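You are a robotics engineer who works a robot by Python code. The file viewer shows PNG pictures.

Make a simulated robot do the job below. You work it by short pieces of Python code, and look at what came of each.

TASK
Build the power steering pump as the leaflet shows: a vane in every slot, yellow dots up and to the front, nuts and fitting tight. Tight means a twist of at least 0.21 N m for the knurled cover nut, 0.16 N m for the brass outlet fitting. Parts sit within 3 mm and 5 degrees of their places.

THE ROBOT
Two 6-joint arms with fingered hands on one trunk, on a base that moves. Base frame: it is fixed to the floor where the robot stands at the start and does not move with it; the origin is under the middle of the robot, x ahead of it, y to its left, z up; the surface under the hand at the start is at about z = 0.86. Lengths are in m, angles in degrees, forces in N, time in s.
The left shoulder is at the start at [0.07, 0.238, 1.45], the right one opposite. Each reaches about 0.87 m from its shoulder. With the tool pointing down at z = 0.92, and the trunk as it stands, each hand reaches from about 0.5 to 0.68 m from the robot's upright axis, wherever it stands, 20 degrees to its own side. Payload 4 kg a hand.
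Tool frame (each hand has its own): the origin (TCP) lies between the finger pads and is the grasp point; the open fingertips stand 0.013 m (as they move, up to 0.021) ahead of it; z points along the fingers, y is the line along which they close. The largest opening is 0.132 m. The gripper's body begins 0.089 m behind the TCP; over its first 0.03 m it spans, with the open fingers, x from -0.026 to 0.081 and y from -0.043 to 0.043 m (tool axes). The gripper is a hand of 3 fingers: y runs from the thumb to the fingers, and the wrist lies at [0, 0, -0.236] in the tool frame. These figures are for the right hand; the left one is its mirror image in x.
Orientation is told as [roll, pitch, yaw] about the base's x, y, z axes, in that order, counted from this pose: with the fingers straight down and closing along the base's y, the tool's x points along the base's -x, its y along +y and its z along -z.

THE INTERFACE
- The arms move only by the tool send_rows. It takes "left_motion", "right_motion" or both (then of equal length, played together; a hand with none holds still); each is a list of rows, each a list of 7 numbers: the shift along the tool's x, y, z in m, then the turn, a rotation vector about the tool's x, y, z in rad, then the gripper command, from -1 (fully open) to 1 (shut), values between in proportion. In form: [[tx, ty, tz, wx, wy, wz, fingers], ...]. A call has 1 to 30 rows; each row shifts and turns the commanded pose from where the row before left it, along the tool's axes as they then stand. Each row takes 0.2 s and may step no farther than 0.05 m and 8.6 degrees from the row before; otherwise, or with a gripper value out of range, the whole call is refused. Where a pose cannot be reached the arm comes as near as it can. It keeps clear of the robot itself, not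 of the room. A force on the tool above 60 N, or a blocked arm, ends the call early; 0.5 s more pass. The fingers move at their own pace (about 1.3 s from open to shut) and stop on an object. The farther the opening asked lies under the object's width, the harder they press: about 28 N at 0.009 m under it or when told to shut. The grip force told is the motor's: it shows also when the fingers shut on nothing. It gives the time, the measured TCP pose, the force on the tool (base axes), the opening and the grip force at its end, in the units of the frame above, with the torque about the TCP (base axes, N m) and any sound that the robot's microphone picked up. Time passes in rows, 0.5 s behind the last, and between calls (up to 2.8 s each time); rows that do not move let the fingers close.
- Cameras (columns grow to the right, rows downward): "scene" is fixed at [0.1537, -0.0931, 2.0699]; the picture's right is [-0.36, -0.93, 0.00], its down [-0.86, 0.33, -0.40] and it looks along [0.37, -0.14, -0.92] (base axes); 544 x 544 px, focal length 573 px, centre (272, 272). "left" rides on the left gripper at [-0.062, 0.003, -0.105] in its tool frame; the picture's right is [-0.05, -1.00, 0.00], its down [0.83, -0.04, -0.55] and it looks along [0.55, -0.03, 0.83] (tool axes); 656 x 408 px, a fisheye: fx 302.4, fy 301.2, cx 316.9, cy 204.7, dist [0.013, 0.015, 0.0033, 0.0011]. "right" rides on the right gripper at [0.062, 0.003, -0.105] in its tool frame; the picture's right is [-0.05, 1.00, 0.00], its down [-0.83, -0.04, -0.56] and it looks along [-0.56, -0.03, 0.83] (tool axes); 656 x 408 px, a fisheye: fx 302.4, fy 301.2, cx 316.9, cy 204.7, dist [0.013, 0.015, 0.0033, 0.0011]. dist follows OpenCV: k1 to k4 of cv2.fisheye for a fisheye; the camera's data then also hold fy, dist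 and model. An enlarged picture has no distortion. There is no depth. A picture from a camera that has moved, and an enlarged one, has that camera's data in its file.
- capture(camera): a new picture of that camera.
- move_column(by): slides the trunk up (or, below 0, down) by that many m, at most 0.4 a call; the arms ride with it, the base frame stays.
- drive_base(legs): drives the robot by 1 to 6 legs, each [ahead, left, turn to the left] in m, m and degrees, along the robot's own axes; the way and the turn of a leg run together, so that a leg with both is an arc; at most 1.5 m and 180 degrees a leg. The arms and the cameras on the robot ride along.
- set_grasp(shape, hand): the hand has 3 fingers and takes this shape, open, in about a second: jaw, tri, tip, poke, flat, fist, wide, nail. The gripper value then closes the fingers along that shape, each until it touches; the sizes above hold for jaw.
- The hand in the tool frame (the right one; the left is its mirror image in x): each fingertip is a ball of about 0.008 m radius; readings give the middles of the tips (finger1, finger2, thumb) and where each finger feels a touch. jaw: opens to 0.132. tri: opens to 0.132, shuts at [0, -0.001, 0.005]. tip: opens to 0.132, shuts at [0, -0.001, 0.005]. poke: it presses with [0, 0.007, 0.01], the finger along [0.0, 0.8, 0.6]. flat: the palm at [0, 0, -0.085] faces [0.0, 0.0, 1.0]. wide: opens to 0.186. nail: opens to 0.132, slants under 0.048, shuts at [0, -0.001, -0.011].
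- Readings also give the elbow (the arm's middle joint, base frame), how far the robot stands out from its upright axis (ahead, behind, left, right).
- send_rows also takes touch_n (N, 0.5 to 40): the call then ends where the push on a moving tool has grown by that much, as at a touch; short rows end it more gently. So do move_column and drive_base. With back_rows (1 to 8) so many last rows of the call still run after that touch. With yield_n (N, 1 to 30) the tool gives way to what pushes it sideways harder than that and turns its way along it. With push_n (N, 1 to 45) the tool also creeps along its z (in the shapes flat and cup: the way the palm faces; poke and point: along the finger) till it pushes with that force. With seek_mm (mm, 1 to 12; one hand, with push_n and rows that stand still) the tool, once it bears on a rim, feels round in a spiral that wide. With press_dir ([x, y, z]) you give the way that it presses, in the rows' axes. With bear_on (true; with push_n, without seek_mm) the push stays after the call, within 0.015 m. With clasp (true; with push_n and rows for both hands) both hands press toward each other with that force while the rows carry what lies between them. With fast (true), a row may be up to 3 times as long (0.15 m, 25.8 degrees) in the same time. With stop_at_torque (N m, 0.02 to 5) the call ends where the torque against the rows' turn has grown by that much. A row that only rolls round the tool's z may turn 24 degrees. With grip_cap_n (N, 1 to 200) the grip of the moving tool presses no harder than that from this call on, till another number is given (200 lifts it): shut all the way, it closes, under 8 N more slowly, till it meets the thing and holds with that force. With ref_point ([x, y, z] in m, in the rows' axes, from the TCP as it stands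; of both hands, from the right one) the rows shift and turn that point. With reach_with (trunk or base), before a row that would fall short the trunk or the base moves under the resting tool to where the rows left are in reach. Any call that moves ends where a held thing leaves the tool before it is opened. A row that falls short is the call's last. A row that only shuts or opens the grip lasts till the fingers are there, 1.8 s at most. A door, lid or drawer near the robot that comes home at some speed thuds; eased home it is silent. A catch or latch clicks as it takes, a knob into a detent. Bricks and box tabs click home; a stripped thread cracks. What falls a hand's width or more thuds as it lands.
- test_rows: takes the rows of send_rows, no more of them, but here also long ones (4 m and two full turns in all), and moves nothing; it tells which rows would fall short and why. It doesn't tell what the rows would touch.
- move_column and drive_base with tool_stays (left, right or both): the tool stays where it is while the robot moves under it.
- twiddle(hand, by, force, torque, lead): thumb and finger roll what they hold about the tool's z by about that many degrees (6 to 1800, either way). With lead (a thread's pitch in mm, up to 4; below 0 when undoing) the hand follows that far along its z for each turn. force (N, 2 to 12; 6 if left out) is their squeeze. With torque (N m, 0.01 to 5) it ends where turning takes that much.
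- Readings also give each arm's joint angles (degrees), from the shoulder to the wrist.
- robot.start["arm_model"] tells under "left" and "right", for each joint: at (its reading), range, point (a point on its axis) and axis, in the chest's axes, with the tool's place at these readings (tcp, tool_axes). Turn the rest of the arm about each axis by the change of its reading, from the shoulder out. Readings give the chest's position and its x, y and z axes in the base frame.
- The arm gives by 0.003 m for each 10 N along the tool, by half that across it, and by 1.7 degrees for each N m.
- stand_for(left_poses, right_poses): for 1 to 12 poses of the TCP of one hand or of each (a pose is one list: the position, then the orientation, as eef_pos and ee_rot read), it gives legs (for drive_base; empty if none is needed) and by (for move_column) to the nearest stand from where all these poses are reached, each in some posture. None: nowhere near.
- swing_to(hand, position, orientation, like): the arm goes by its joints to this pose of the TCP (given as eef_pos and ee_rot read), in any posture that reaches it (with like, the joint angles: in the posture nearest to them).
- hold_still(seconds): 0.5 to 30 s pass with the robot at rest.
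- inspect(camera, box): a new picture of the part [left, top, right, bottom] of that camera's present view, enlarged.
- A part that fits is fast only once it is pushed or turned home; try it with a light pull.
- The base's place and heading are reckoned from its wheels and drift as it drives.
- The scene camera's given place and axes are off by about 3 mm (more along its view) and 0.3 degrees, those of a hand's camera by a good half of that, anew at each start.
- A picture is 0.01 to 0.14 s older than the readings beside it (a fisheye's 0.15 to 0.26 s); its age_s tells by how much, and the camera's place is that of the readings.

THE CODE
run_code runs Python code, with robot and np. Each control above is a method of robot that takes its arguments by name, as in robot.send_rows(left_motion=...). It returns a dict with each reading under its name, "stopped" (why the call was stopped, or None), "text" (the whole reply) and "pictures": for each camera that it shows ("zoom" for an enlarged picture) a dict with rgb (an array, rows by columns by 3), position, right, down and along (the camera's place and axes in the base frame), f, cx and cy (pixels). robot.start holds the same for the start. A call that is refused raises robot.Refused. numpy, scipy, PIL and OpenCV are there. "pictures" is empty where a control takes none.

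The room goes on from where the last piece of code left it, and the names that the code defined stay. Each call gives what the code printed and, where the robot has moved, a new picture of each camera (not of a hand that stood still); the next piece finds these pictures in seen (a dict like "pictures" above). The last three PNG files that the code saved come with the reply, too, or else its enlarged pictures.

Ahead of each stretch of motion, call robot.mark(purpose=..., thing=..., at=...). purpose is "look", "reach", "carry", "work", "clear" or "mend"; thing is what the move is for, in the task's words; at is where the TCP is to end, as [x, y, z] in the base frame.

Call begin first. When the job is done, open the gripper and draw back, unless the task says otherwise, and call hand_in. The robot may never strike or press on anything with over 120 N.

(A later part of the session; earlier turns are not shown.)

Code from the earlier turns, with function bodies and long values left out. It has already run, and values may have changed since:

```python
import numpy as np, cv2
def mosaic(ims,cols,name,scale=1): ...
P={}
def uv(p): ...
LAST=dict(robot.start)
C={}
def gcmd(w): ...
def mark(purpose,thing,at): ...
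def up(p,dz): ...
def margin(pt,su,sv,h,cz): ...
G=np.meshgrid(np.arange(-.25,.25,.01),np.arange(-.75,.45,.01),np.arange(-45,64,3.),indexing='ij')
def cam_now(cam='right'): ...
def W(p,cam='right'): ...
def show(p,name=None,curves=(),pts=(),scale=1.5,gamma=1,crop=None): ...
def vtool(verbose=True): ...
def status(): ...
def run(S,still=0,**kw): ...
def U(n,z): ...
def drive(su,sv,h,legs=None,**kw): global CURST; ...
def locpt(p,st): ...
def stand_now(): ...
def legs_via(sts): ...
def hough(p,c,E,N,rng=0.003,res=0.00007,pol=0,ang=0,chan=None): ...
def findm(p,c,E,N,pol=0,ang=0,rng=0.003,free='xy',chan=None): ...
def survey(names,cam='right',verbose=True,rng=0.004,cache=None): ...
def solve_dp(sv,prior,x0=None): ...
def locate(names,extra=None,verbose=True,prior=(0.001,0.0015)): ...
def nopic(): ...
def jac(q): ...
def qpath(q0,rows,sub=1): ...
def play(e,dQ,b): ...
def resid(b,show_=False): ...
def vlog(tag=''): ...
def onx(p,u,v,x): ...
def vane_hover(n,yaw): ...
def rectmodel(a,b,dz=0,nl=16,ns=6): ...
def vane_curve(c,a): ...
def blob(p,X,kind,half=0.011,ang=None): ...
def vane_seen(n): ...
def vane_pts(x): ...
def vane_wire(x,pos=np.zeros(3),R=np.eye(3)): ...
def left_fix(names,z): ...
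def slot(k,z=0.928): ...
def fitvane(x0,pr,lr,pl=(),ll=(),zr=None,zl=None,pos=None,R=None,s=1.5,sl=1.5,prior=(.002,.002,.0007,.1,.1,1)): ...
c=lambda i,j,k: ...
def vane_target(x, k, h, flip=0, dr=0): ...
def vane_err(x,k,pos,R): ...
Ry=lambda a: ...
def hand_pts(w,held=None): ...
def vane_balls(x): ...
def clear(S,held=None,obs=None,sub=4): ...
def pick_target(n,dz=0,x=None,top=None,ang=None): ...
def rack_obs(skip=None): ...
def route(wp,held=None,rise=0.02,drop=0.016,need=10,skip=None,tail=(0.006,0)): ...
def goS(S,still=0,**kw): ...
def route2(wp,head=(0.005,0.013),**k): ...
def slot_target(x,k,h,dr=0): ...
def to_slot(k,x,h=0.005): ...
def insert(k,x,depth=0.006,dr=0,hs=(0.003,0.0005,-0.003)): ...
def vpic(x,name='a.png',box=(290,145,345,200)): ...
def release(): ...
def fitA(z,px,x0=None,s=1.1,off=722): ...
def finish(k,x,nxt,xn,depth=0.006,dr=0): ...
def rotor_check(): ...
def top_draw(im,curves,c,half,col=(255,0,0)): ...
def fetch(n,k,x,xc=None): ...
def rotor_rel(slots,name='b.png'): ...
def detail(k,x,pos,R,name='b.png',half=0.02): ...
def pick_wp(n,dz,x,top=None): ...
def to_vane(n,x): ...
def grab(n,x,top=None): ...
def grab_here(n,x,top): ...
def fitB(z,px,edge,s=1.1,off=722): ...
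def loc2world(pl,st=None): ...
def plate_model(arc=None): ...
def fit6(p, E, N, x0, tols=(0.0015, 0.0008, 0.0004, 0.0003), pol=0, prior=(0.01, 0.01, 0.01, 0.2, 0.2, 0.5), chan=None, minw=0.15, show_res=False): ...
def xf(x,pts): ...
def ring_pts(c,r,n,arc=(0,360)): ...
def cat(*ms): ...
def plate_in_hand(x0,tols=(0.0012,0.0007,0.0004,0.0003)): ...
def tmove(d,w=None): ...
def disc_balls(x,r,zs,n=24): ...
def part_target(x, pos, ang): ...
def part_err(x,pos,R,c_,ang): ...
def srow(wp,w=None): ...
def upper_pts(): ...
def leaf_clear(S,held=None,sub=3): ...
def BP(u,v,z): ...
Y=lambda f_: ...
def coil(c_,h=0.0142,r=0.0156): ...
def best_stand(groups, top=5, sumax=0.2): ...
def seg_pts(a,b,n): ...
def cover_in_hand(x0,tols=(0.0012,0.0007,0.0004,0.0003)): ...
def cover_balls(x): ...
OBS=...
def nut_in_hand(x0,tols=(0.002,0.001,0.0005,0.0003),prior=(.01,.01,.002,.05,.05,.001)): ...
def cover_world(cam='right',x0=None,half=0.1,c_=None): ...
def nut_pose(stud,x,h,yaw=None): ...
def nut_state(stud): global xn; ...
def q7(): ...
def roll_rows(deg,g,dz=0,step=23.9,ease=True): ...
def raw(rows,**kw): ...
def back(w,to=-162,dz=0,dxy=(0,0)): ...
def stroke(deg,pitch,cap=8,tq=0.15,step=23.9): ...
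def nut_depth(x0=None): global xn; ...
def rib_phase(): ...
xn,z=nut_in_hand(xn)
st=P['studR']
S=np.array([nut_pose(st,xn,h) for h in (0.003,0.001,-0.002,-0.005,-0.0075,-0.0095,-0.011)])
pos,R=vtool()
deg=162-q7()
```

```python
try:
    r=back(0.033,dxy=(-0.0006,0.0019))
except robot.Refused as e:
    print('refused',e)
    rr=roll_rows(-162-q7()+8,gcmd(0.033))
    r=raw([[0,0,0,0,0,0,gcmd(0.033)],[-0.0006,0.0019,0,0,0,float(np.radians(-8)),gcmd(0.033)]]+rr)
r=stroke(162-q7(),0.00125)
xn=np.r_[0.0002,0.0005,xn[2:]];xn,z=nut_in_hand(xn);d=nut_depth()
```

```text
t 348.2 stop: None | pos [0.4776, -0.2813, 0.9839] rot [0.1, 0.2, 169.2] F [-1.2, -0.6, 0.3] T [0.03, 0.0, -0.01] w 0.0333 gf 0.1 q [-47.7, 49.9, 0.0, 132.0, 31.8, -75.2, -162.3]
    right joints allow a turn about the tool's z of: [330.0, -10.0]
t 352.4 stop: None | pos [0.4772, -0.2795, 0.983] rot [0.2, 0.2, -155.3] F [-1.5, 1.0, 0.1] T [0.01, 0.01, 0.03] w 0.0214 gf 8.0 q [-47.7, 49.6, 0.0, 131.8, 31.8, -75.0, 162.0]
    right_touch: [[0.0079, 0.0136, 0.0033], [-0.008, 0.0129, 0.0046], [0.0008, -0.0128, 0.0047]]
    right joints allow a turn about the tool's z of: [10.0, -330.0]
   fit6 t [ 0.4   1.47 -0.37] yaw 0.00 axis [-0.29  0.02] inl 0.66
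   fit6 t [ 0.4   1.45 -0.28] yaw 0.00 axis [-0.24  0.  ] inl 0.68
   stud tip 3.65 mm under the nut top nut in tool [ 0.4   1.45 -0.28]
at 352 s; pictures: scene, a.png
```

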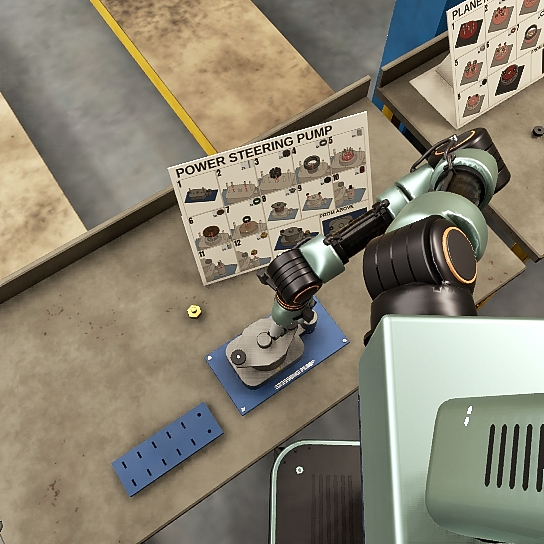

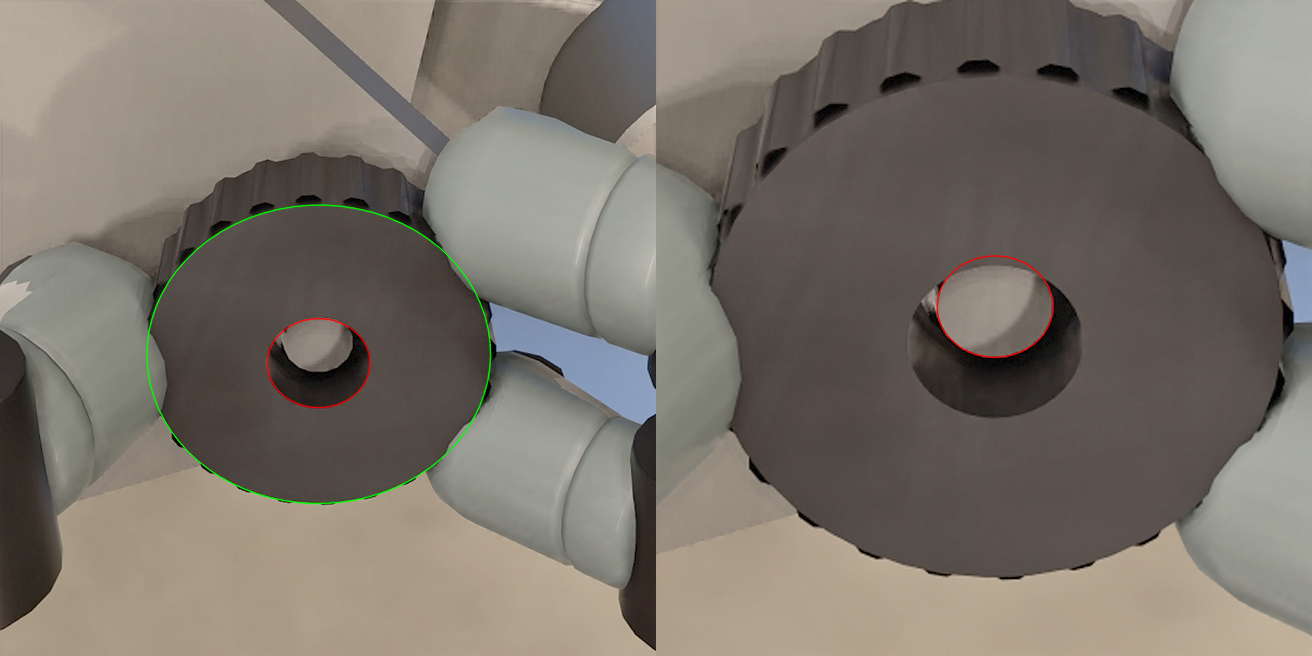

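```python
r=back(0.033,dz=-0.0006,dxy=(0.0001,0.0005))
r=stroke(162-q7(),0.00125)
xn,z=nut_in_hand(xn);d=nut_depth()
if not r['stopped'] and d>0.0021:
    r=back(0.033,dz=float(np.clip(xn[2]-0.0005,-0.0008,0)))
    r=stroke(162-q7(),0.00125)
    xn,z=nut_in_hand(xn);d=nut_depth()
```

```text
t 356.9 stop: None | pos [0.4781, -0.2809, 0.9825] rot [0.0, 0.0, 168.7] F [0.2, -0.2, 0.2] T [0.0, 0.01, 0.0] w 0.0323 gf 0.1 q [-47.9, 50.4, 0.0, 131.7, 32.3, -74.4, -161.8]
    right joints allow a turn about the tool's z of: [330.0, -10.0]
t 361.4 stop: None | pos [0.4763, -0.281, 0.9819] rot [-0.1, 0.2, -155.0] F [-2.3, 1.5, 0.0] T [0.02, -0.02, 0.04] w 0.0212 gf 7.5 q [-48.0, 50.0, 0.0, 131.6, 31.9, -74.1, 161.7]
    right_touch: [[0.007, 0.0141, 0.0051], [-0.0082, 0.0124, 0.005], [0.0004, -0.0134, 0.0035]]
    right joints allow a turn about the tool's z of: [10.0, -330.0]
   fit6 t [ 0.08  1.17 -0.15] yaw 0.00 axis [-0.38  0.2 ] inl 0.70
   fit6 t [ 0.1   1.13 -0.13] yaw 0.00 axis [-0.24  0.11] inl 0.76
   stud tip 2.55 mm under the nut top nut in tool [ 0.1   1.13 -0.13]
t 365.9 stop: None | pos [0.4769, -0.2813, 0.9823] rot [0.1, 0.2, 168.7] F [0.2, -0.2, -0.3] T [-0.02, 0.0, 0.0] w 0.0325 gf 0.0 q [-47.6, 49.5, 0.0, 131.5, 31.8, -74.9, -162.4]
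    right joints allow a turn about the tool's z of: [330.0, -10.0]
t 370.0 stop: None | pos [0.4775, -0.281, 0.9804] rot [0.0, 0.1, -156.1] F [-0.3, -0.2, 0.2] T [-0.02, 0.01, 0.07] w 0.0207 gf 8.1 q [-47.7, 49.5, 0.0, 131.3, 31.9, -74.4, 162.2]
    right_touch: [[0.0065, 0.0141, 0.0045], [-0.0085, 0.0123, 0.0054], [0.0012, -0.0137, 0.0046]]
    right joints allow a turn about the tool's z of: [10.0, -330.0]
   fit6 t [-0.02  0.37 -0.84] yaw -0.00 axis [0.24 0.19] inl 0.72
   fit6 t [-0.1   0.34 -0.67] yaw -0.00 axis [0.13 0.3 ] inl 0.67
   stud tip 1.50 mm under the nut top nut in tool [-0.1   0.34 -0.67]
at 370 s; pictures: scene, a.png
```

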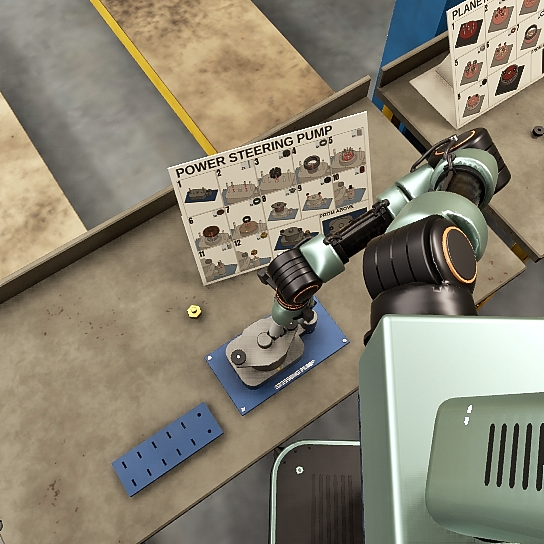

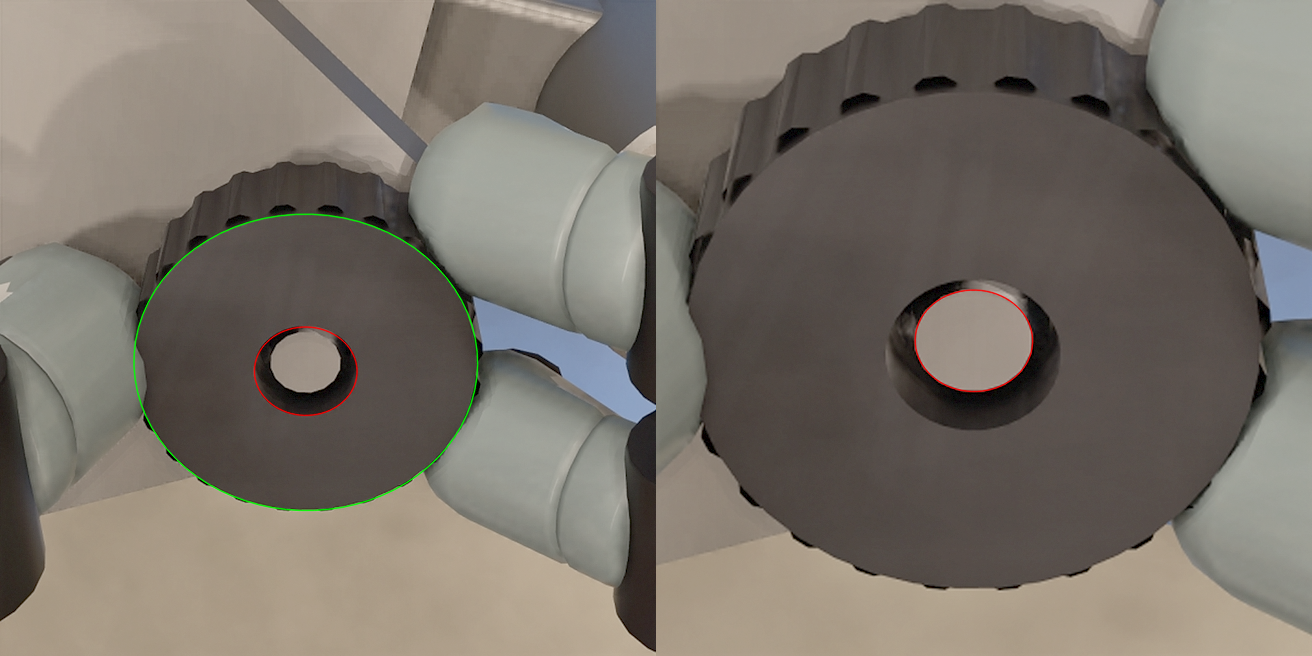

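```python
r=back(0.033,to=-163,dz=-0.0013)
r=stroke(280,0.00125,cap=10,tq=0.12,step=10)
xn,z=nut_in_hand(xn);d=nut_depth()
```

```text
t 374.3 stop: None | pos [0.4772, -0.2813, 0.9812] rot [0.1, 0.0, 169.5] F [0.0, -0.1, 0.9] T [0.02, -0.01, -0.01] w 0.0309 gf 0.0 q [-47.7, 50.1, 0.0, 131.4, 32.3, -74.5, -162.8]
    right joints allow a turn about the tool's z of: [330.0, -10.0]
t 380.7 stop: stopped in row 17 (right hand): the torque grew by the amount asked; the commanded pose is now the measured one | pos [0.4775, -0.2834, 0.9799] rot [-0.3, 0.0, 20.0] F [-0.1, -1.0, -0.6] T [0.0, -0.01, 0.08] w 0.0208 gf 10.1 q [-47.8, 49.6, 0.0, 131.5, 31.8, -74.8, -13.6]
    right_touch: [[0.0069, 0.0139, 0.0053], [-0.0092, 0.0133, 0.005], [0.0007, -0.0134, 0.004]]
    right joints allow a turn about the tool's z of: [180.0, -150.0]
    stopped in row 17 (right hand): the torque grew by the amount asked; the commanded pose is now the measured one
   fit6 t [0.   0.59 0.2 ] yaw -0.00 axis [0.14 0.07] inl 0.77
   fit6 t [-0.    0.57  0.28] yaw 0.00 axis [ 0.16 -0.01] inl 0.76
   stud tip 0.90 mm under the nut top nut in tool [-0.    0.57  0.28]
at 381 s; pictures: scene, right, a.png
```

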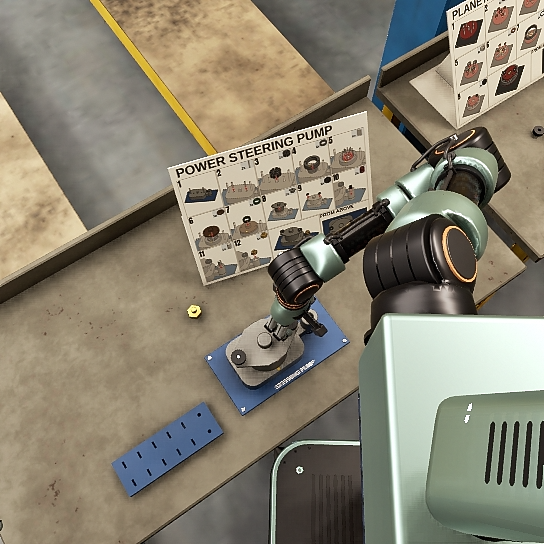

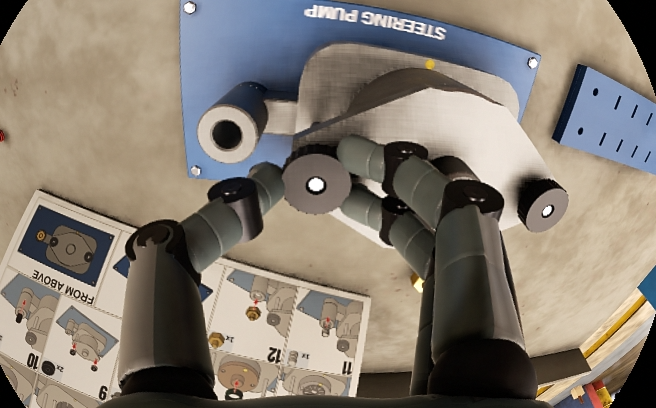

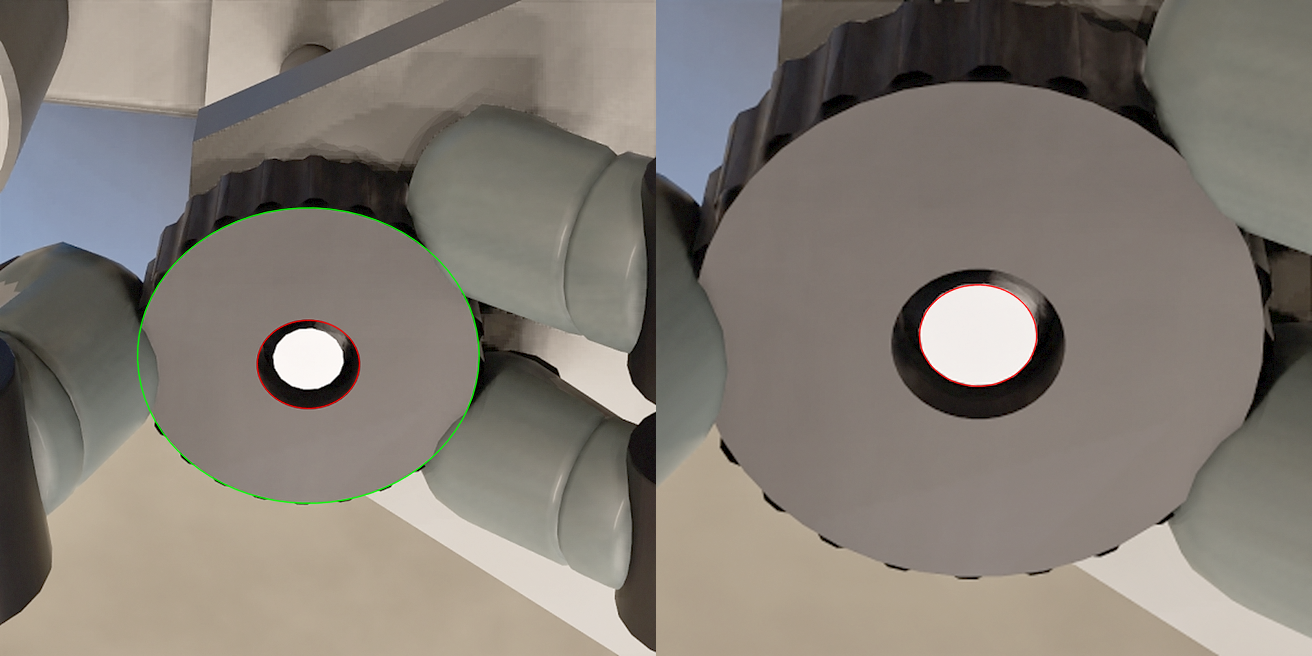

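```python
q0=q7()
r=raw([[0]*6+[1.0]]*2+roll_rows(84,1.0,0.0003,step=3,ease=False),grip_cap_n=28,stop_at_torque=0.24)
print('turned',q7()-q0)
d=nut_depth()
```

```text
t 382.2 stop: stopped in row 6 (right hand): the torque grew by the amount asked; the commanded pose is now the measured one | pos [0.4773, -0.2837, 0.9794] rot [-0.3, 0.1, 15.0] F [-1.0, -1.3, -0.9] T [0.07, 0.05, 0.22] w 0.0204 gf 28.2 q [-48.0, 49.8, 0.0, 131.4, 32.0, -74.5, -8.5]
    right_touch: [[0.0079, 0.0137, 0.0054], [-0.0104, 0.0125, 0.0052], [0.0005, -0.0128, 0.0037]]
    right joints allow a turn about the tool's z of: [180.0, -160.0]
    stopped in row 6 (right hand): the torque grew by the amount asked; the commanded pose is now the measured one
turned 5.1
   fit6 t [-0.7   1.31  0.12] yaw 0.00 axis [ 0.1  -0.02] inl 0.69
   stud tip 0.90 mm under the nut top nut in tool [-0.7   1.31  0.12]
at 382 s; pictures: scene, right, a.png
```

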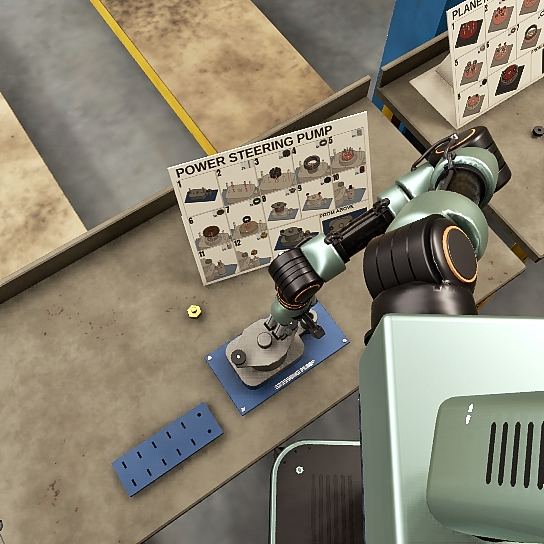

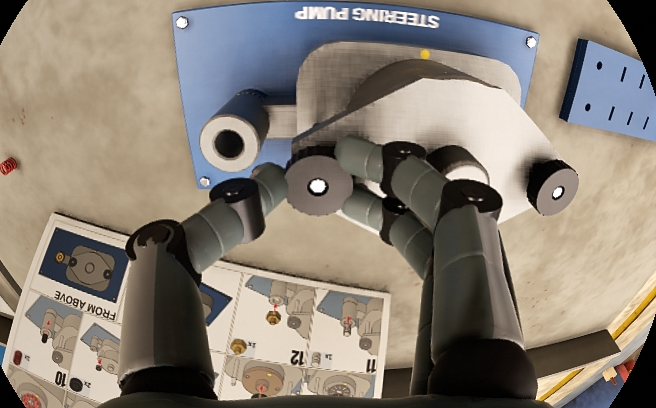

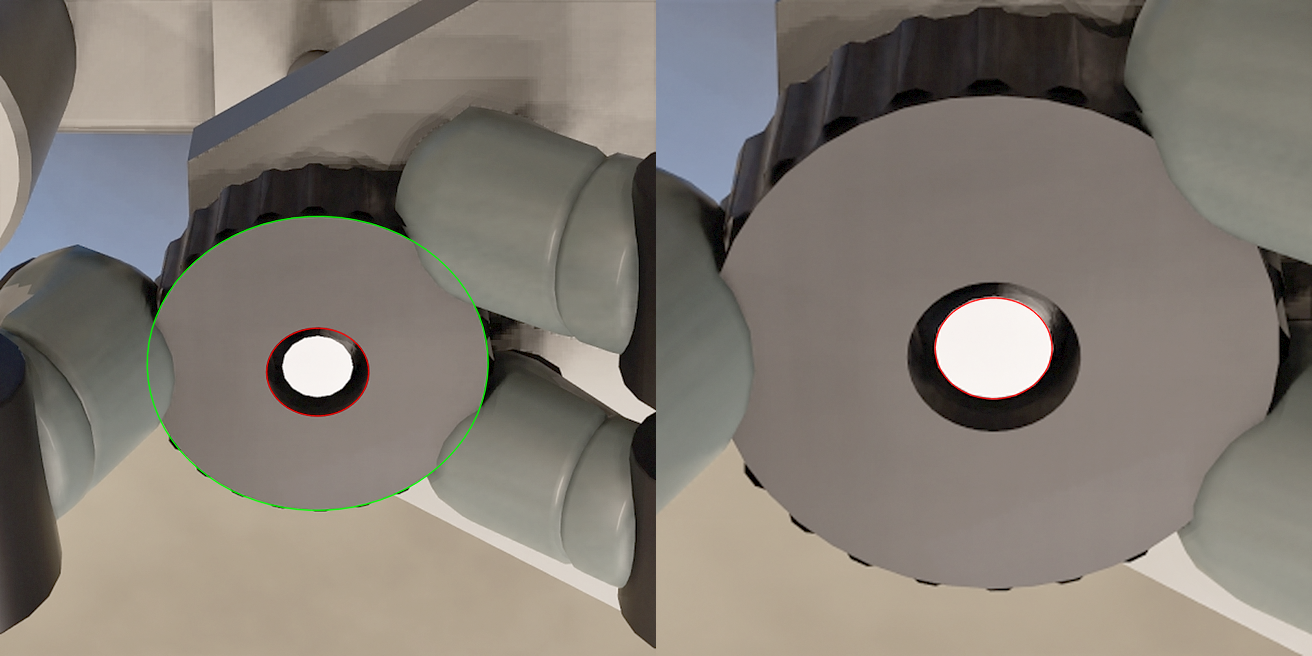

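```python
ph0=rib_phase();q0=q7()
r=raw(roll_rows(30,1.0,0.0001,step=1.5,ease=False),grip_cap_n=28,stop_at_torque=0.15)
xn,z=nut_in_hand(xn);ph1=rib_phase();print('turned',q7()-q0,'ribs',ph0,ph1)
d=nut_depth()
```

```text
fit6 t [-0.66  1.34 -0.01] yaw 0.00 axis [ 0.01 -0.02] inl 0.72
t 387.6 stop: stopped in row 19 (right hand): the torque grew by the amount asked; the commanded pose is now the measured one | pos [0.4731, -0.2832, 0.9814] rot [-0.3, 0.0, -10.9] F [-2.9, -0.1, 0.2] T [0.06, 0.0, 0.27] w 0.0203 gf 28.0 q [-47.9, 49.1, 0.0, 131.6, 31.7, -75.0, 17.1]
    right_touch: [[0.0081, 0.011, 0.0045], [-0.0097, 0.014, 0.0055], [-0.0002, -0.0131, 0.0044]]
    right joints allow a turn about the tool's z of: [150.0, -190.0]
    stopped in row 19 (right hand): the torque grew by the amount asked; the commanded pose is now the measured one
   fit6 t [-1.91  1.36  0.32] yaw 0.00 axis [ 0.23 -0.17] inl 0.70
   fit6 t [-1.88  1.37  0.27] yaw 0.00 axis [ 0.25 -0.16] inl 0.71
turned 25.6 ribs 2.126494081064814 6.1533381460712935
   fit6 t [-1.93  1.33  0.43] yaw 0.00 axis [ 0.25 -0.14] inl 0.72
   stud tip 0.90 mm under the nut top nut in tool [-1.93  1.33  0.43]
at 388 s; pictures: scene, right, a.png
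```

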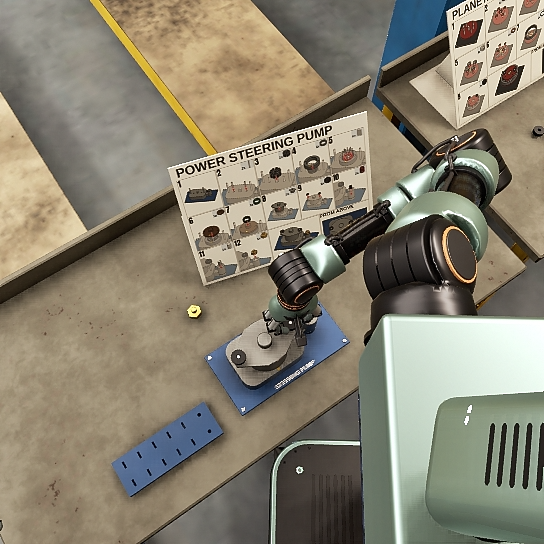

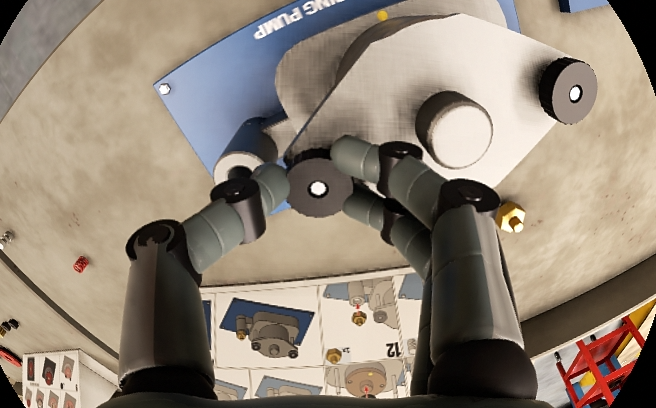

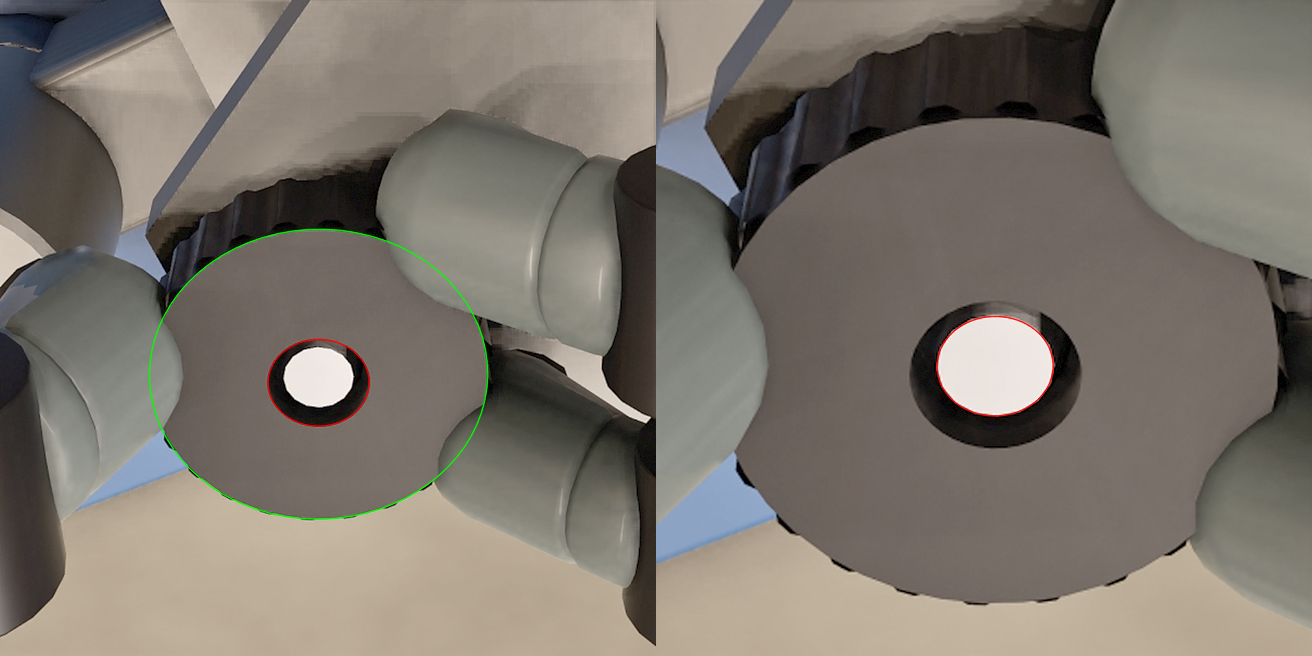

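```python
print(stand_now()); print({k:v for k,v in LAST.items() if not k.startswith('right_') and k!='text'})
```

```text
(np.float64(0.010442826889675579), np.float64(-0.3284943321648738), np.float64(54.20957588554748))
{'stopped': 'stopped in row 19 (right hand): the torque grew by the amount asked; the commanded pose is now the measured one', 'time_s': 387.6, 'left_eef_pos': [0.2475, 0.304, 1.1573], 'left_ee_rot': [0.0, 0.0, 65.0], 'left_ft_force': [0.9, 0.0, -0.2], 'left_torque': [-0.03, -0.01, -0.02], 'left_grip_width': 0.1319, 'left_gripper_force': 0.0, 'left_shape': 'jaw', 'left_fingertips': [[-0.0115, 0.0744, 0.0052], [0.0122, 0.0746, 0.0055], [0.0, -0.0754, 0.0046]], 'left_joint angles': [49.8, -13.9, 0.0, 60.1, -9.5, -110.5, 97.4], 'left_elbow': [0.0789, 0.0488, 1.3095], 'trunk travel left (down, up)': [-0.935, 0.005], 'robot x, y, heading': [0.0839, -0.3166, 64.8], 'stands out': [0.719, 0.261, 0.303, 0.562], 'chest position': [0.086, -0.3147, 1.4887], 'chest axes': [[0.4262, 0.9046, -0.0018], [-0.9046, 0.4262, 0.0008], [0.0015, 0.0013, 1.0]], 'pictures': {'scene': {'position': array([ 0.1537, -0.0931,  2.0699]), 'right': array([-0.3598, -0.933 ,  0.    ]), 'down': array([-0.8559,  0.3301, -0.3982]), 'along': array([ 0.3715, -0.1433, -0.9173]), 'f': 573.0, 'cx': 272.0, 'cy': 272.0, 'age_s': 0.077, 'rgb': array([[[156, 155, 149],
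        [151, 149, 143],
        [151, 150, 144],
        ...,
        [237, 226, 205],
        [232, 221, 201],
        [232, 221, 202]],

       [[149, 147, 141],
        [148, 146, 140],
        [150, 149, 142],
        ...,
        [237, 226, 205],
        [231, 221, 200],
        [232, 222, 202]],

       [[151, 150, 143],
        [150, 149, 142],
        [150, 151, 143],
        ...,
        [233, 223, 201],
        [231, 222, 200],
        [232, 223, 202]],

       ...,

       [[ 83,  74,  69],
        [ 82,  73,  66],
        [191, 181, 173],
        ...,
        [120, 116, 111],
        [122, 117, 113],
        [124, 118, 114]],

       [[ 85,  76,  70],
        [ 79,  68,  61],
        [193, 182, 174],
        ...,
        [119, 114, 109],
        [122, 117, 113],
        [123, 117, 114]],

       [[ 87,  77,  70],
        [111, 100,  92],
        [197, 186, 177],
        ...,
        [120, 116, 110],
        [121, 116, 111],
        [122, 116, 113]]], shape=(544, 544, 3), dtype=uint8)}, 'right': {'position': array([ 0.3175, -0.2356,  1.09  ]), 'right': array([ 0.0528,  0.9986, -0.0005]), 'down': array([ 0.8311, -0.0437,  0.5545]), 'along': array([ 0.5537, -0.0296, -0.8322]), 'f': 302.4, 'cx': 316.9, 'cy': 204.7, 'fy': 301.2, 'dist': array([0.013 , 0.015 , 0.0033, 0.0011]), 'model': 'fisheye', 'age_s': 0.23, 'rgb': array([[[0, 0, 1],
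        [0, 0, 1],
        [0, 0, 0],
        ...,
        [1, 1, 1],
        [0, 0, 0],
        [0, 0, 0]],

       [[0, 0, 1],
        [0, 0, 1],
        [1, 1, 1],
        ...,
        [0, 0, 0],
        [0, 0, 0],
        [0, 0, 1]],

       [[0, 0, 0],
        [0, 0, 0],
        [0, 0, 0],
        ...,
        [0, 0, 0],
        [0, 0, 0],
        [0, 0, 1]],

       ...,

       [[0, 0, 0],
        [0, 0, 0],
        [0, 0, 0],
        ...,
        [0, 0, 1],
        [0, 0, 1],
        [0, 0, 1]],

       [[0, 0, 0],
        [0, 0, 0],
        [0, 0, 0],
        ...,
        [1, 0, 1],
        [0, 0, 0],
        [0, 0, 0]],

       [[0, 0, 0],
        [0, 0, 0],
        [0, 0, 0],
        ...,
        [1, 0, 0],
        [1, 0, 0],
        [0, 0, 0]]], shape=(408, 656, 3), dtype=uint8)}, 'left': {'position': array([0.6928, 0.1179, 1.221 ]), 'right': array([ 0.054 , -0.9986,  0.0004]), 'down': array([-0.8302, -0.0447,  0.5556]), 'along': array([-0.5548, -0.0303, -0.8315]), 'f': 302.4, 'cx': 316.9, 'cy': 204.7, 'fy': 301.2, 'dist': array([0.013 , 0.015 , 0.0033, 0.0011]), 'model': 'fisheye', 'age_s': 0.212, 'rgb': array([[[0, 0, 0],
        [0, 0, 0],
        [0, 1, 0],
        ...,
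        [1, 0, 2],
        [0, 0, 1],
        [1, 0, 1]],

       [[0, 0, 0],
        [0, 0, 0],
        [0, 0, 0],
        ...,
        [0, 0, 0],
        [0, 0, 0],
        [0, 0, 0]],

       [[1, 0, 0],
        [0, 0, 0],
        [0, 0, 0],
        ...,
        [1, 1, 1],
        [0, 0, 0],
        [0, 0, 0]],

       ...,

       [[0, 0, 0],
        [0, 0, 0],
        [0, 0, 0],
        ...,
        [0, 0, 0],
        [0, 0, 0],
        [0, 1, 0]],

       [[0, 0, 0],
        [0, 0, 0],
        [0, 1, 0],
        ...,
        [0, 0, 0],
        [0, 1, 1],
        [0, 0, 0]],

       [[0, 1, 0],
        [0, 0, 0],
        [0, 0, 0],
        ...,
        [0, 0, 0],
        [0, 0, 0],
        [0, 0, 0]]], shape=(408, 656, 3), dtype=uint8)}}, 'arm_model': {'left': {'at': [49.55, -14.02, 0.0, 60.52, -9.64, -110.57, 97.41], 'range': [[-66.0, 170.0], [-23.0, 147.0], [0.0, 0.0], [2.0, 144.0], [-164.0, 164.0], [-115.0, 115.0], [-172.0, 172.0]], 'point': [[0.0663, 0.1684, 0.0005], [0.0663, 0.2382, 0.0005], [0.1374, 0.2149, -0.0598], [0.3228, 0.1605, -0.1778], [0.4261, 0.1421, -0.1695], [0.625, 0.1166, -0.0934], [0.6253, 0.1165, -0.1484]], 'axis': [[0.0, -1.0, 0.0004], [0.6469, 0.0003, 0.7626], [0.0, 0.0, 0.0], [-0.1848, -0.9701, 0.1571], [-0.9272, 0.1191, -0.3551], [-0.1276, -0.9918, 0.0005], [-0.0038, 0.001, 1.0]], 'slides': [False, False, False, False, False, False, False], 'tcp': [0.6259, 0.1164, -0.3297], 'tool_axes': [[-1.0, -0.0014, -0.0038], [-0.0014, 1.0, -0.001], [0.0038, -0.001, -1.0]]}, 'right': {'at': [-4.44, 0.17, 0.0, 117.58, 0.17, -113.06, -89.94], 'range': [[-66.0, 170.0], [-23.0, 147.0], [0.0, 0.0], [2.0, 144.0], [-164.0, 164.0], [-115.0, 115.0], [-172.0, 172.0]], 'point': [[0.0663, -0.1673, 0.0007], [0.0663, -0.2371, 0.0007], [0.0591, -0.2375, -0.0952], [0.0721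, -0.2382, -0.3212], [0.1767, -0.2381, -0.3087], [0.3737, -0.2378, -0.2239], [0.3739, -0.2378, -0.2789]], 'axis': [[0.0, -1.0, 0.0004], [-0.9972, 0.0, 0.0748], [0.0, 0.0, 0.0], [0.0002, -1.0, 0.0033], [0.9185, 0.0015, 0.3955], [0.0014, -1.0, 0.0006], [0.0041, -0.0006, -1.0]], 'slides': [False, False, False, False, False, False, False], 'tcp': [0.3747, -0.2379, -0.4603], 'tool_axes': [[-1.0, -0.0003, -0.0041], [-0.0003, 1.0, -0.0006], [0.0041, -0.0006, -1.0]]}}, 'right hand out of reach, approached as far as the arm can': "row 5 (row 5: the arm would meet the robot's body; short by 0.009 m and 5.0 degrees)", "right joints allow a turn about the tool's z of": [150.0, -190.0], 'left_mean force': [-0.09, -0.04, 0.25], 'stopped in row 9 (right hand)': "the force on the tool changed by as much as was asked; the commanded pose now lies on the row's line, as far along as the tool got", 'stopped in row 10 (right hand)': "the force on the tool changed by as much as was asked; the commanded pose now lies on the row's line, as far along as the tool got", 'stopped in row 8 (right hand)': "the force on the tool changed by as much as was asked; the commanded pose now lies on the row's line, as far along as the tool got", 'stopped in row 13 (right hand)': "the force on the tool changed by as much as was asked; the commanded pose now lies on the row's line, as far along as the tool got", 'fingers rolled': 360.0, 'strokes': 3, 'stopped in row 22 (right hand)': 'the torque grew by the amount asked; the commanded pose is now the measured one', 'stopped in row 11 (right hand)': 'the torque grew by the amount asked; the commanded pose is now the measured one', 'stopped in row 7 (right hand)': "the force on the tool changed by as much as was asked; the commanded pose now lies on the row's line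, as far along as the tool got", 'stopped in row 17 (right hand)': 'the torque grew by the amount asked; the commanded pose is now the measured one', 'stopped in row 6 (right hand)': 'the torque grew by the amount asked; the commanded pose is now the measured one', 'stopped in row 19 (right hand)': 'the torque grew by the amount asked; the commanded pose is now the measured one'}
at 388 s; pictures: none, as the robot has not moved
```

```python
print([ (g.min(),g.max(),g.shape) for g in G])
grp=[([U('valve',0.945),U('valve',0.99)],True),([U('red',0.874),U('red',0.91)],True),([U('spool',0.88),U('spool',0.92)],True),([U('fit',0.876),U('fit',0.92)],True)]
best_stand(grp)
print('--- no fit, fixed');best_stand([(g[0],False) for g in grp[:3]])
print('--- fit+valve fixed');best_stand([(grp[0][0],False),(grp[3][0],False)])
```

```text
[(np.float64(-0.25), np.float64(0.24000000000000044), (50, 120, 37)), (np.float64(-0.75), np.float64(0.44000000000000106), (50, 120, 37)), (np.float64(-45.0), np.float64(63.0), (50, 120, 37))]
[0.03, -0.07, -9.0] margin [10.2, 17.1, -2.3, -4.1] cz [1.4885, 1.33, 1.33, 1.4885]
[-0.06, -0.12, 0.0] margin [11.7, 14.1, 1.7, 1.7] cz [1.4885, 1.33, 1.33, 1.37]
[-0.09, -0.21, 9.0] margin [10.9, 13.9, 2.9, 2.5] cz [1.4885, 1.41, 1.45, 1.33]
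[-0.11, -0.24, 18.0] margin [12.5, 8.3, 0.7, 6.7] cz [1.4885, 1.45, 1.4885, 1.33]
[-0.15, -0.27, 27.0] margin [16.6, 3.0, -2.8, 1.5] cz [1.4885, 1.4885, 1.4885, 1.33]
[-0.12, -0.25, 36.0] margin [4.1, -3.7, -3.5, 16.1] cz [1.4885, 1.4885, 1.4885, 1.41]
[-0.18, -0.31, 45.0] margin [-0.2, -3.4, -2.8, 12.6] cz [1.4885, 1.4885, 1.4885, 1.33]
[-0.22, -0.38, 54.0] margin [-4.3, -4.2, -2.7, -4.0] cz [1.4885, 1.4885, 1.4885, 1.33]
--- no fit, fixed
[0.19, -0.12, -18.0] margin [1.2, 24.8, 2.6] cz [1.4885, 1.4885, 1.4885]
[0.13, -0.14, -9.0] margin [6.4, 19.7, 6.4] cz [1.4885, 1.4885, 1.4885]
[0.01, -0.19, 0.0] margin [6.2, 16.7, 6.8] cz [1.4885, 1.4885, 1.4885]
[-0.09, -0.26, 9.0] margin [7.8, 8.9, 8.2] cz [1.4885, 1.4885, 1.4885]
[-0.16, -0.36, 18.0] margin [7.5, 9.2, 7.0] cz [1.4885, 1.4885, 1.4885]
[-0.21, -0.5, 27.0] margin [8.9, 11.6, 9.2] cz [1.4885, 1.4885, 1.4885]
[-0.19, -0.62, 36.0] margin [8.1, 29.2, 8.1] cz [1.4885, 1.4885, 1.4885]
[-0.15, -0.71, 45.0] margin [8.0, 30.5, 8.1] cz [1.4885, 1.4885, 1.4885]
[-0.09, -0.75, 54.0] margin [7.0, 25.3, 6.0] cz [1.4885, 1.4885, 1.4885]
--- fit+valve fixed
[0.19, 0.21, -36.0] margin [19.7, 1.5] cz [1.4885, 1.4885]
[0.19, 0.24, -27.0] margin [23.6, 11.7] cz [1.4885, 1.4885]
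[0.15, 0.21, -18.0] margin [16.6, 16.0] cz [1.4885, 1.4885]
[0.08, 0.13, -9.0] margin [14.2, 15.0] cz [1.4885, 1.4885]
[0.03, 0.03, 0.0] margin [13.9, 12.8] cz [1.4885, 1.4885]
[-0.01, -0.06, 9.0] margin [15.1, 12.9] cz [1.4885, 1.4885]
[-0.03, -0.14, 18.0] margin [14.4, 14.2] cz [1.4885, 1.4885]
[-0.04, -0.22, 27.0] margin [15.8, 15.0] cz [1.4885, 1.4885]
[-0.03, -0.3, 36.0] margin [16.7, 16.5] cz [1.4885, 1.4885]
[-0.04, -0.36, 45.0] margin [15.9, 17.4] cz [1.4885, 1.4885]
[-0.03, -0.44, 54.0] margin [14.9, 15.4] cz [1.4885, 1.4885]
at 388 s; pictures: none, as the robot has not moved
```

```python
print(LAST['right_fingertips'])
T_={'valve':[U('valve',0.945),U('valve',1.0)],'red':[U('red',0.876),U('red',0.92)],'spool':[U('spool',0.886),U('spool',0.93)],'fit':[U('fit',0.879),U('fit',0.93)]}
for cz in (1.4885,1.45,1.42,1.39,1.36,1.33):
    Ms={k:np.minimum.reduce([margin(np.array(p),*G,cz) for p in v]) for k,v in T_.items()}
    M=np.minimum.reduce(list(Ms.values()));i=np.unravel_index(M.argmax(),M.shape)
    print(cz,[float(round(g[i],2)) for g in G],{k:round(float(a[i]),1) for k,a in Ms.items()})
for st_ in [(-0.09,-0.21,9),(-0.08,-0.2,9),(-0.09,-0.26,9),(-0.10,-0.24,12),(-0.12,-0.3,12),(-0.16,-0.36,18),(-0.2,-0.5,27)]:
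    for cz in (1.4885,1.42,1.36):
        print(st_,cz,{k:[round(float(margin(np.array(p),*[np.array(a) for a in st_],cz)),1) for p in v] for k,v in T_.items()})
```

```text
[[0.0125, 0.0146, 0.0051], [-0.0123, 0.0176, 0.0052], [0.0003, -0.0192, 0.0043]]
1.4885 [-0.01, -0.17, 9.0] {'valve': 10.4, 'red': 10.4, 'spool': -0.5, 'fit': 2.4}
1.45 [-0.02, -0.15, 3.0] {'valve': 1.8, 'red': 11.7, 'spool': -0.1, 'fit': -0.1}
1.42 [-0.06, -0.15, 6.0] {'valve': -1.1, 'red': 9.5, 'spool': -0.8, 'fit': -0.0}
1.39 [0.02, -0.09, 0.0] {'valve': -2.3, 'red': 6.4, 'spool': -3.2, 'fit': -2.5}
1.36 [0.02, -0.07, 0.0] {'valve': -1.3, 'red': 3.2, 'spool': -4.5, 'fit': -0.2}
1.33 [0.04, -0.05, -3.0] {'valve': -3.7, 'red': 2.9, 'spool': -4.6, 'fit': -2.7}
(-0.09, -0.21, 9) 1.4885 {'valve': [15.9, 9.2], 'red': [-1.3, 11.3], 'spool': [-4.3, 7.3], 'fit': [-32.3, -19.3]}
(-0.09, -0.21, 9) 1.42 {'valve': [6.8, -2.6], 'red': [17.8, 13.9], 'spool': [3.5, -4.4], 'fit': [-15.2, -4.2]}
(-0.09, -0.21, 9) 1.36 {'valve': [-3.4, -12.7], 'red': [12.1, 7.3], 'spool': [-7.8, -21.4], 'fit': [-2.4, 3.4]}
(-0.08, -0.2, 9) 1.4885 {'valve': [17.6, 9.1], 'red': [-0.3, 12.3], 'spool': [-5.0, 6.5], 'fit': [-26.9, -13.7]}
(-0.08, -0.2, 9) 1.42 {'valve': [6.8, -2.6], 'red': [16.8, 12.0], 'spool': [2.5, -5.8], 'fit': [-9.5, 1.7]}
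(-0.08, -0.2, 9) 1.36 {'valve': [-3.4, -12.7], 'red': [10.1, 4.8], 'spool': [-9.4, -28.4], 'fit': [3.5, 3.7]}
(-0.09, -0.26, 9) 1.4885 {'valve': [7.9, 7.7], 'red': [9.5, 22.5], 'spool': [11.3, 6.6], 'fit': [-40.5, -27.8]}
(-0.09, -0.26, 9) 1.42 {'valve': [6.5, -3.0], 'red': [21.4, 17.0], 'spool': [2.4, -7.0], 'fit': [-23.8, -13.1]}
(-0.09, -0.26, 9) 1.36 {'valve': [-3.9, -13.3], 'red': [15.4, 10.7], 'spool': [-11.4, -30.0], 'fit': [-11.4, -2.7]}
(-0.1, -0.24, 12) 1.4885 {'valve': [15.3, 9.1], 'red': [4.6, 17.4], 'spool': [3.8, 4.2], 'fit': [-35.5, -22.6]}
(-0.1, -0.24, 12) 1.42 {'valve': [6.8, -2.7], 'red': [16.7, 11.6], 'spool': [-0.3, -10.5], 'fit': [-18.5, -7.6]}
(-0.1, -0.24, 12) 1.36 {'valve': [-3.5, -12.8], 'red': [9.7, 4.0], 'spool': [-15.7, -30.0], 'fit': [-5.9, 3.0]}
(-0.12, -0.3, 12) 1.4885 {'valve': [6.7, 6.3], 'red': [9.3, 22.4], 'spool': [13.6, 6.8], 'fit': [-54.0, -41.8]}
(-0.12, -0.3, 12) 1.42 {'valve': [6.2, -1.4], 'red': [23.0, 18.9], 'spool': [2.5, -7.2], 'fit': [-37.9, -27.7]}
(-0.12, -0.3, 12) 1.36 {'valve': [-2.3, -11.3], 'red': [17.3, 12.9], 'spool': [-11.9, -30.0], 'fit': [-26.0, -17.7]}
(-0.16, -0.36, 18) 1.4885 {'valve': [7.6, 7.6], 'red': [9.9, 22.9], 'spool': [12.5, 5.2], 'fit': [-70.5, -58.8]}
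(-0.16, -0.36, 18) 1.42 {'valve': [7.6, 0.8], 'red': [22.8, 18.7], 'spool': [0.3, -11.5], 'fit': [-55.1, -45.3]}
(-0.16, -0.36, 18) 1.36 {'valve': [0.0, -8.7], 'red': [17.1, 12.7], 'spool': [-18.2, -30.0], 'fit': [-43.8, -35.9]}
(-0.2, -0.5, 27) 1.4885 {'valve': [8.3, 7.6], 'red': [16.1, 28.9], 'spool': [14.1, 6.2], 'fit': [-102.3, -91.6]}
(-0.2, -0.5, 27) 1.42 {'valve': [7.5, 6.8], 'red': [26.9, 23.2], 'spool': [0.6, -13.8], 'fit': [-88.2, -79.2]}
(-0.2, -0.5, 27) 1.36 {'valve': [6.1, -2.2], 'red': [21.8, 17.0], 'spool': [-25.9, -30.0], 'fit': [-77.8, -70.6]}
at 388 s; pictures: none, as the robot has not moved
```

```python
A_=(-0.09,-0.265,9.5)
def foot(st,z=0.0,h=0.33): return np.array([loc2world([a,b,z],st) for a,b in [(h,h),(h,-h),(-h,-h),(-h,h),(h,h)] ])
def dens(c,n=20): return np.concatenate([np.linspace(c[i],c[i+1],n) for i in range(len(c)-1)])
pl=W(cam_now('left'),'left');ps=W(cam_now('scene'),'scene')
mosaic([show(pl,curves=[dens(foot(A_)),dens(foot(stand_now()))],scale=1.5,gamma=.8),show(ps,curves=[dens(foot(A_)),dens(foot(stand_now()))],scale=1.2)],2,'a.png')
print(legs_via([A_]))
```

```text
[[-0.0531, 0.1097, -44.71]]
at 388 s; pictures: a.png
```

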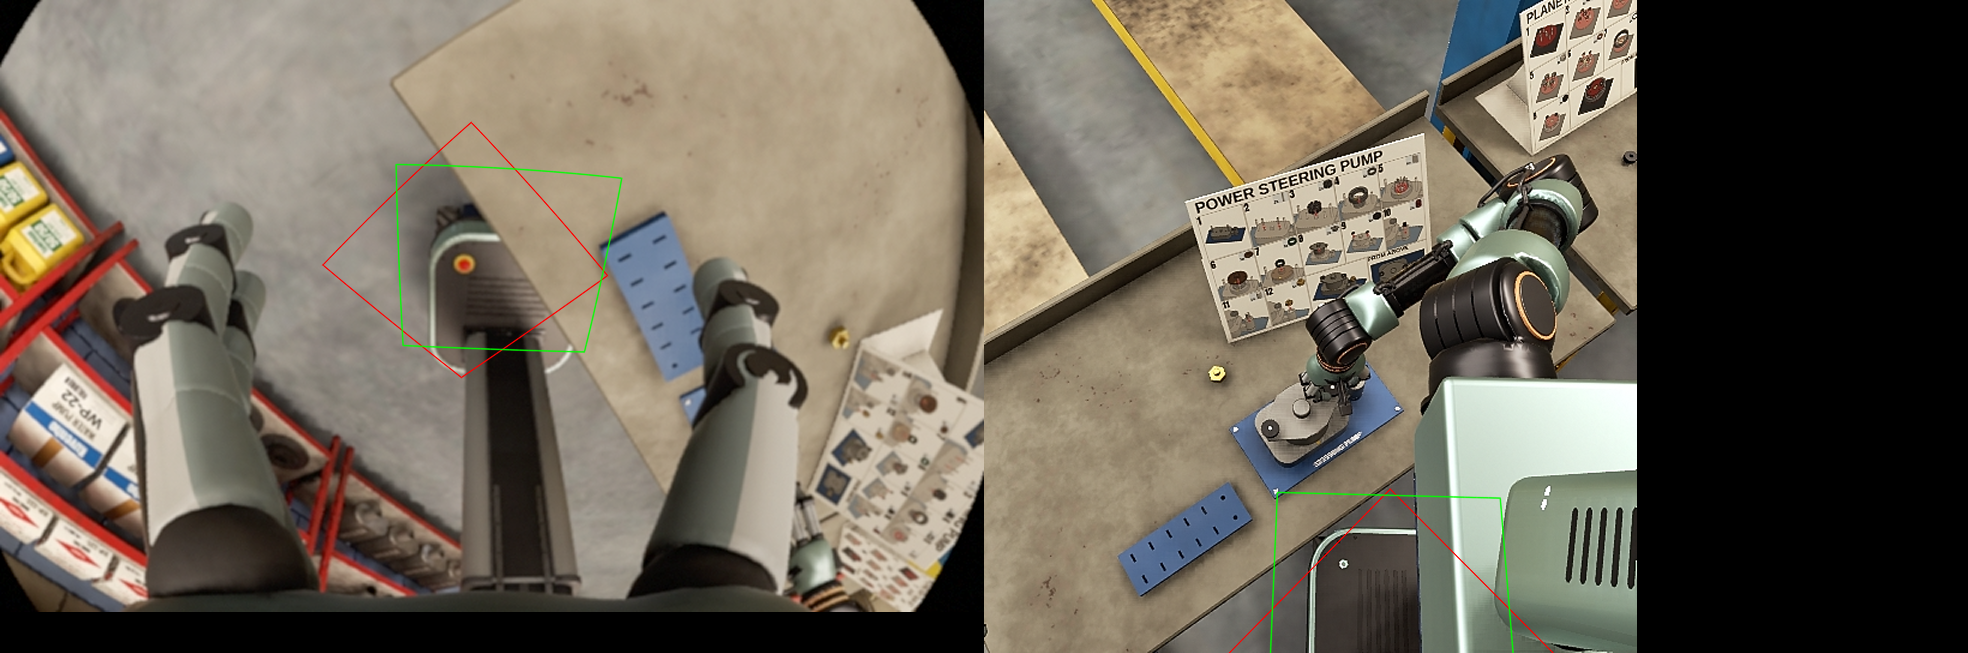

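```python
OBS['nutR']=(np.r_[P['studR'][:2],0.978],0.015)
mark('clear','second knurled cover nut',up(C['p'],0.026))
g=gcmd(0.034)
r=raw([[0,0,0,0,0,0,g],[0,0,0,0,0,0,g],[0,0,-0.008,0,0,0,g],[0,0,-0.012,0,0,0,g],[0,0,-0.007,0,0,0,g]])
status()
assert not r['stopped'] and C['p'][2]>1.002
hl=locpt(uv(C['p']),stand_now());print(hl)
mark('reach','red spring',loc2world(hl,A_))
drive(0,0,0,legs=legs_via([A_]))
print(stand_now())
```

```text
t 389.6 stop: None | pos [0.4742, -0.2817, 1.0076] rot [-0.4, -0.2, -11.6] F [0.8, -0.1, -0.3] T [0.01, 0.0, 0.0] w 0.0353 gf 0.1 q [-51.0, 61.5, 0.0, 136.3, 35.6, -71.7, 28.4]
    right joints allow a turn about the tool's z of: [140.0, -200.0]
   world [ 0.4738 -0.2643  1.0076] yaw 351.07 tilt [-0.43 -0.13] | meas-cmd mm [0. 0. 0.] dyaw 0.00 dtilt [0. 0.]
[ 0.1977 -0.3383  1.0076]
leg [[-0.0531, 0.1097, -44.71]]
t 392.7 stop: None | pos [0.2801, -0.5187, 1.0082] rot [-0.4, -0.2, -54.9] F [-0.2, -0.4, -0.6] T [0.02, 0.01, -0.01] w 0.0353 gf 0.1 q [-51.2, 61.8, 0.0, 136.2, 35.7, -71.4, 28.6]
[-0.0253, -0.2722, 21.2]
t 393.2 stop: None | pos [0.2801, -0.5185, 1.0082] rot [-0.4, -0.3, -54.9] F [0.2, 0.5, -0.2] T [0.02, 0.01, 0.0] w 0.0353 gf 0.1 q [-51.2, 61.8, 0.0, 136.2, 35.6, -71.4, 28.6]
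   tips [[0.0119, 0.026, 0.0051], [-0.0121, 0.0247, 0.0052], [-0.0005, -0.0259, 0.0039]]
   world [ 0.2909 -0.5099  1.0082] yaw 307.77 tilt [-0.48  0.13] | meas-cmd mm [-182.87 -245.58    0.6 ] dyaw -43.30 dtilt [-0.06  0.27]
(np.float64(-0.08883521969226571), np.float64(-0.26476271158769177), np.float64(10.609575885547478))
at 393 s; pictures: scene, right, left
```

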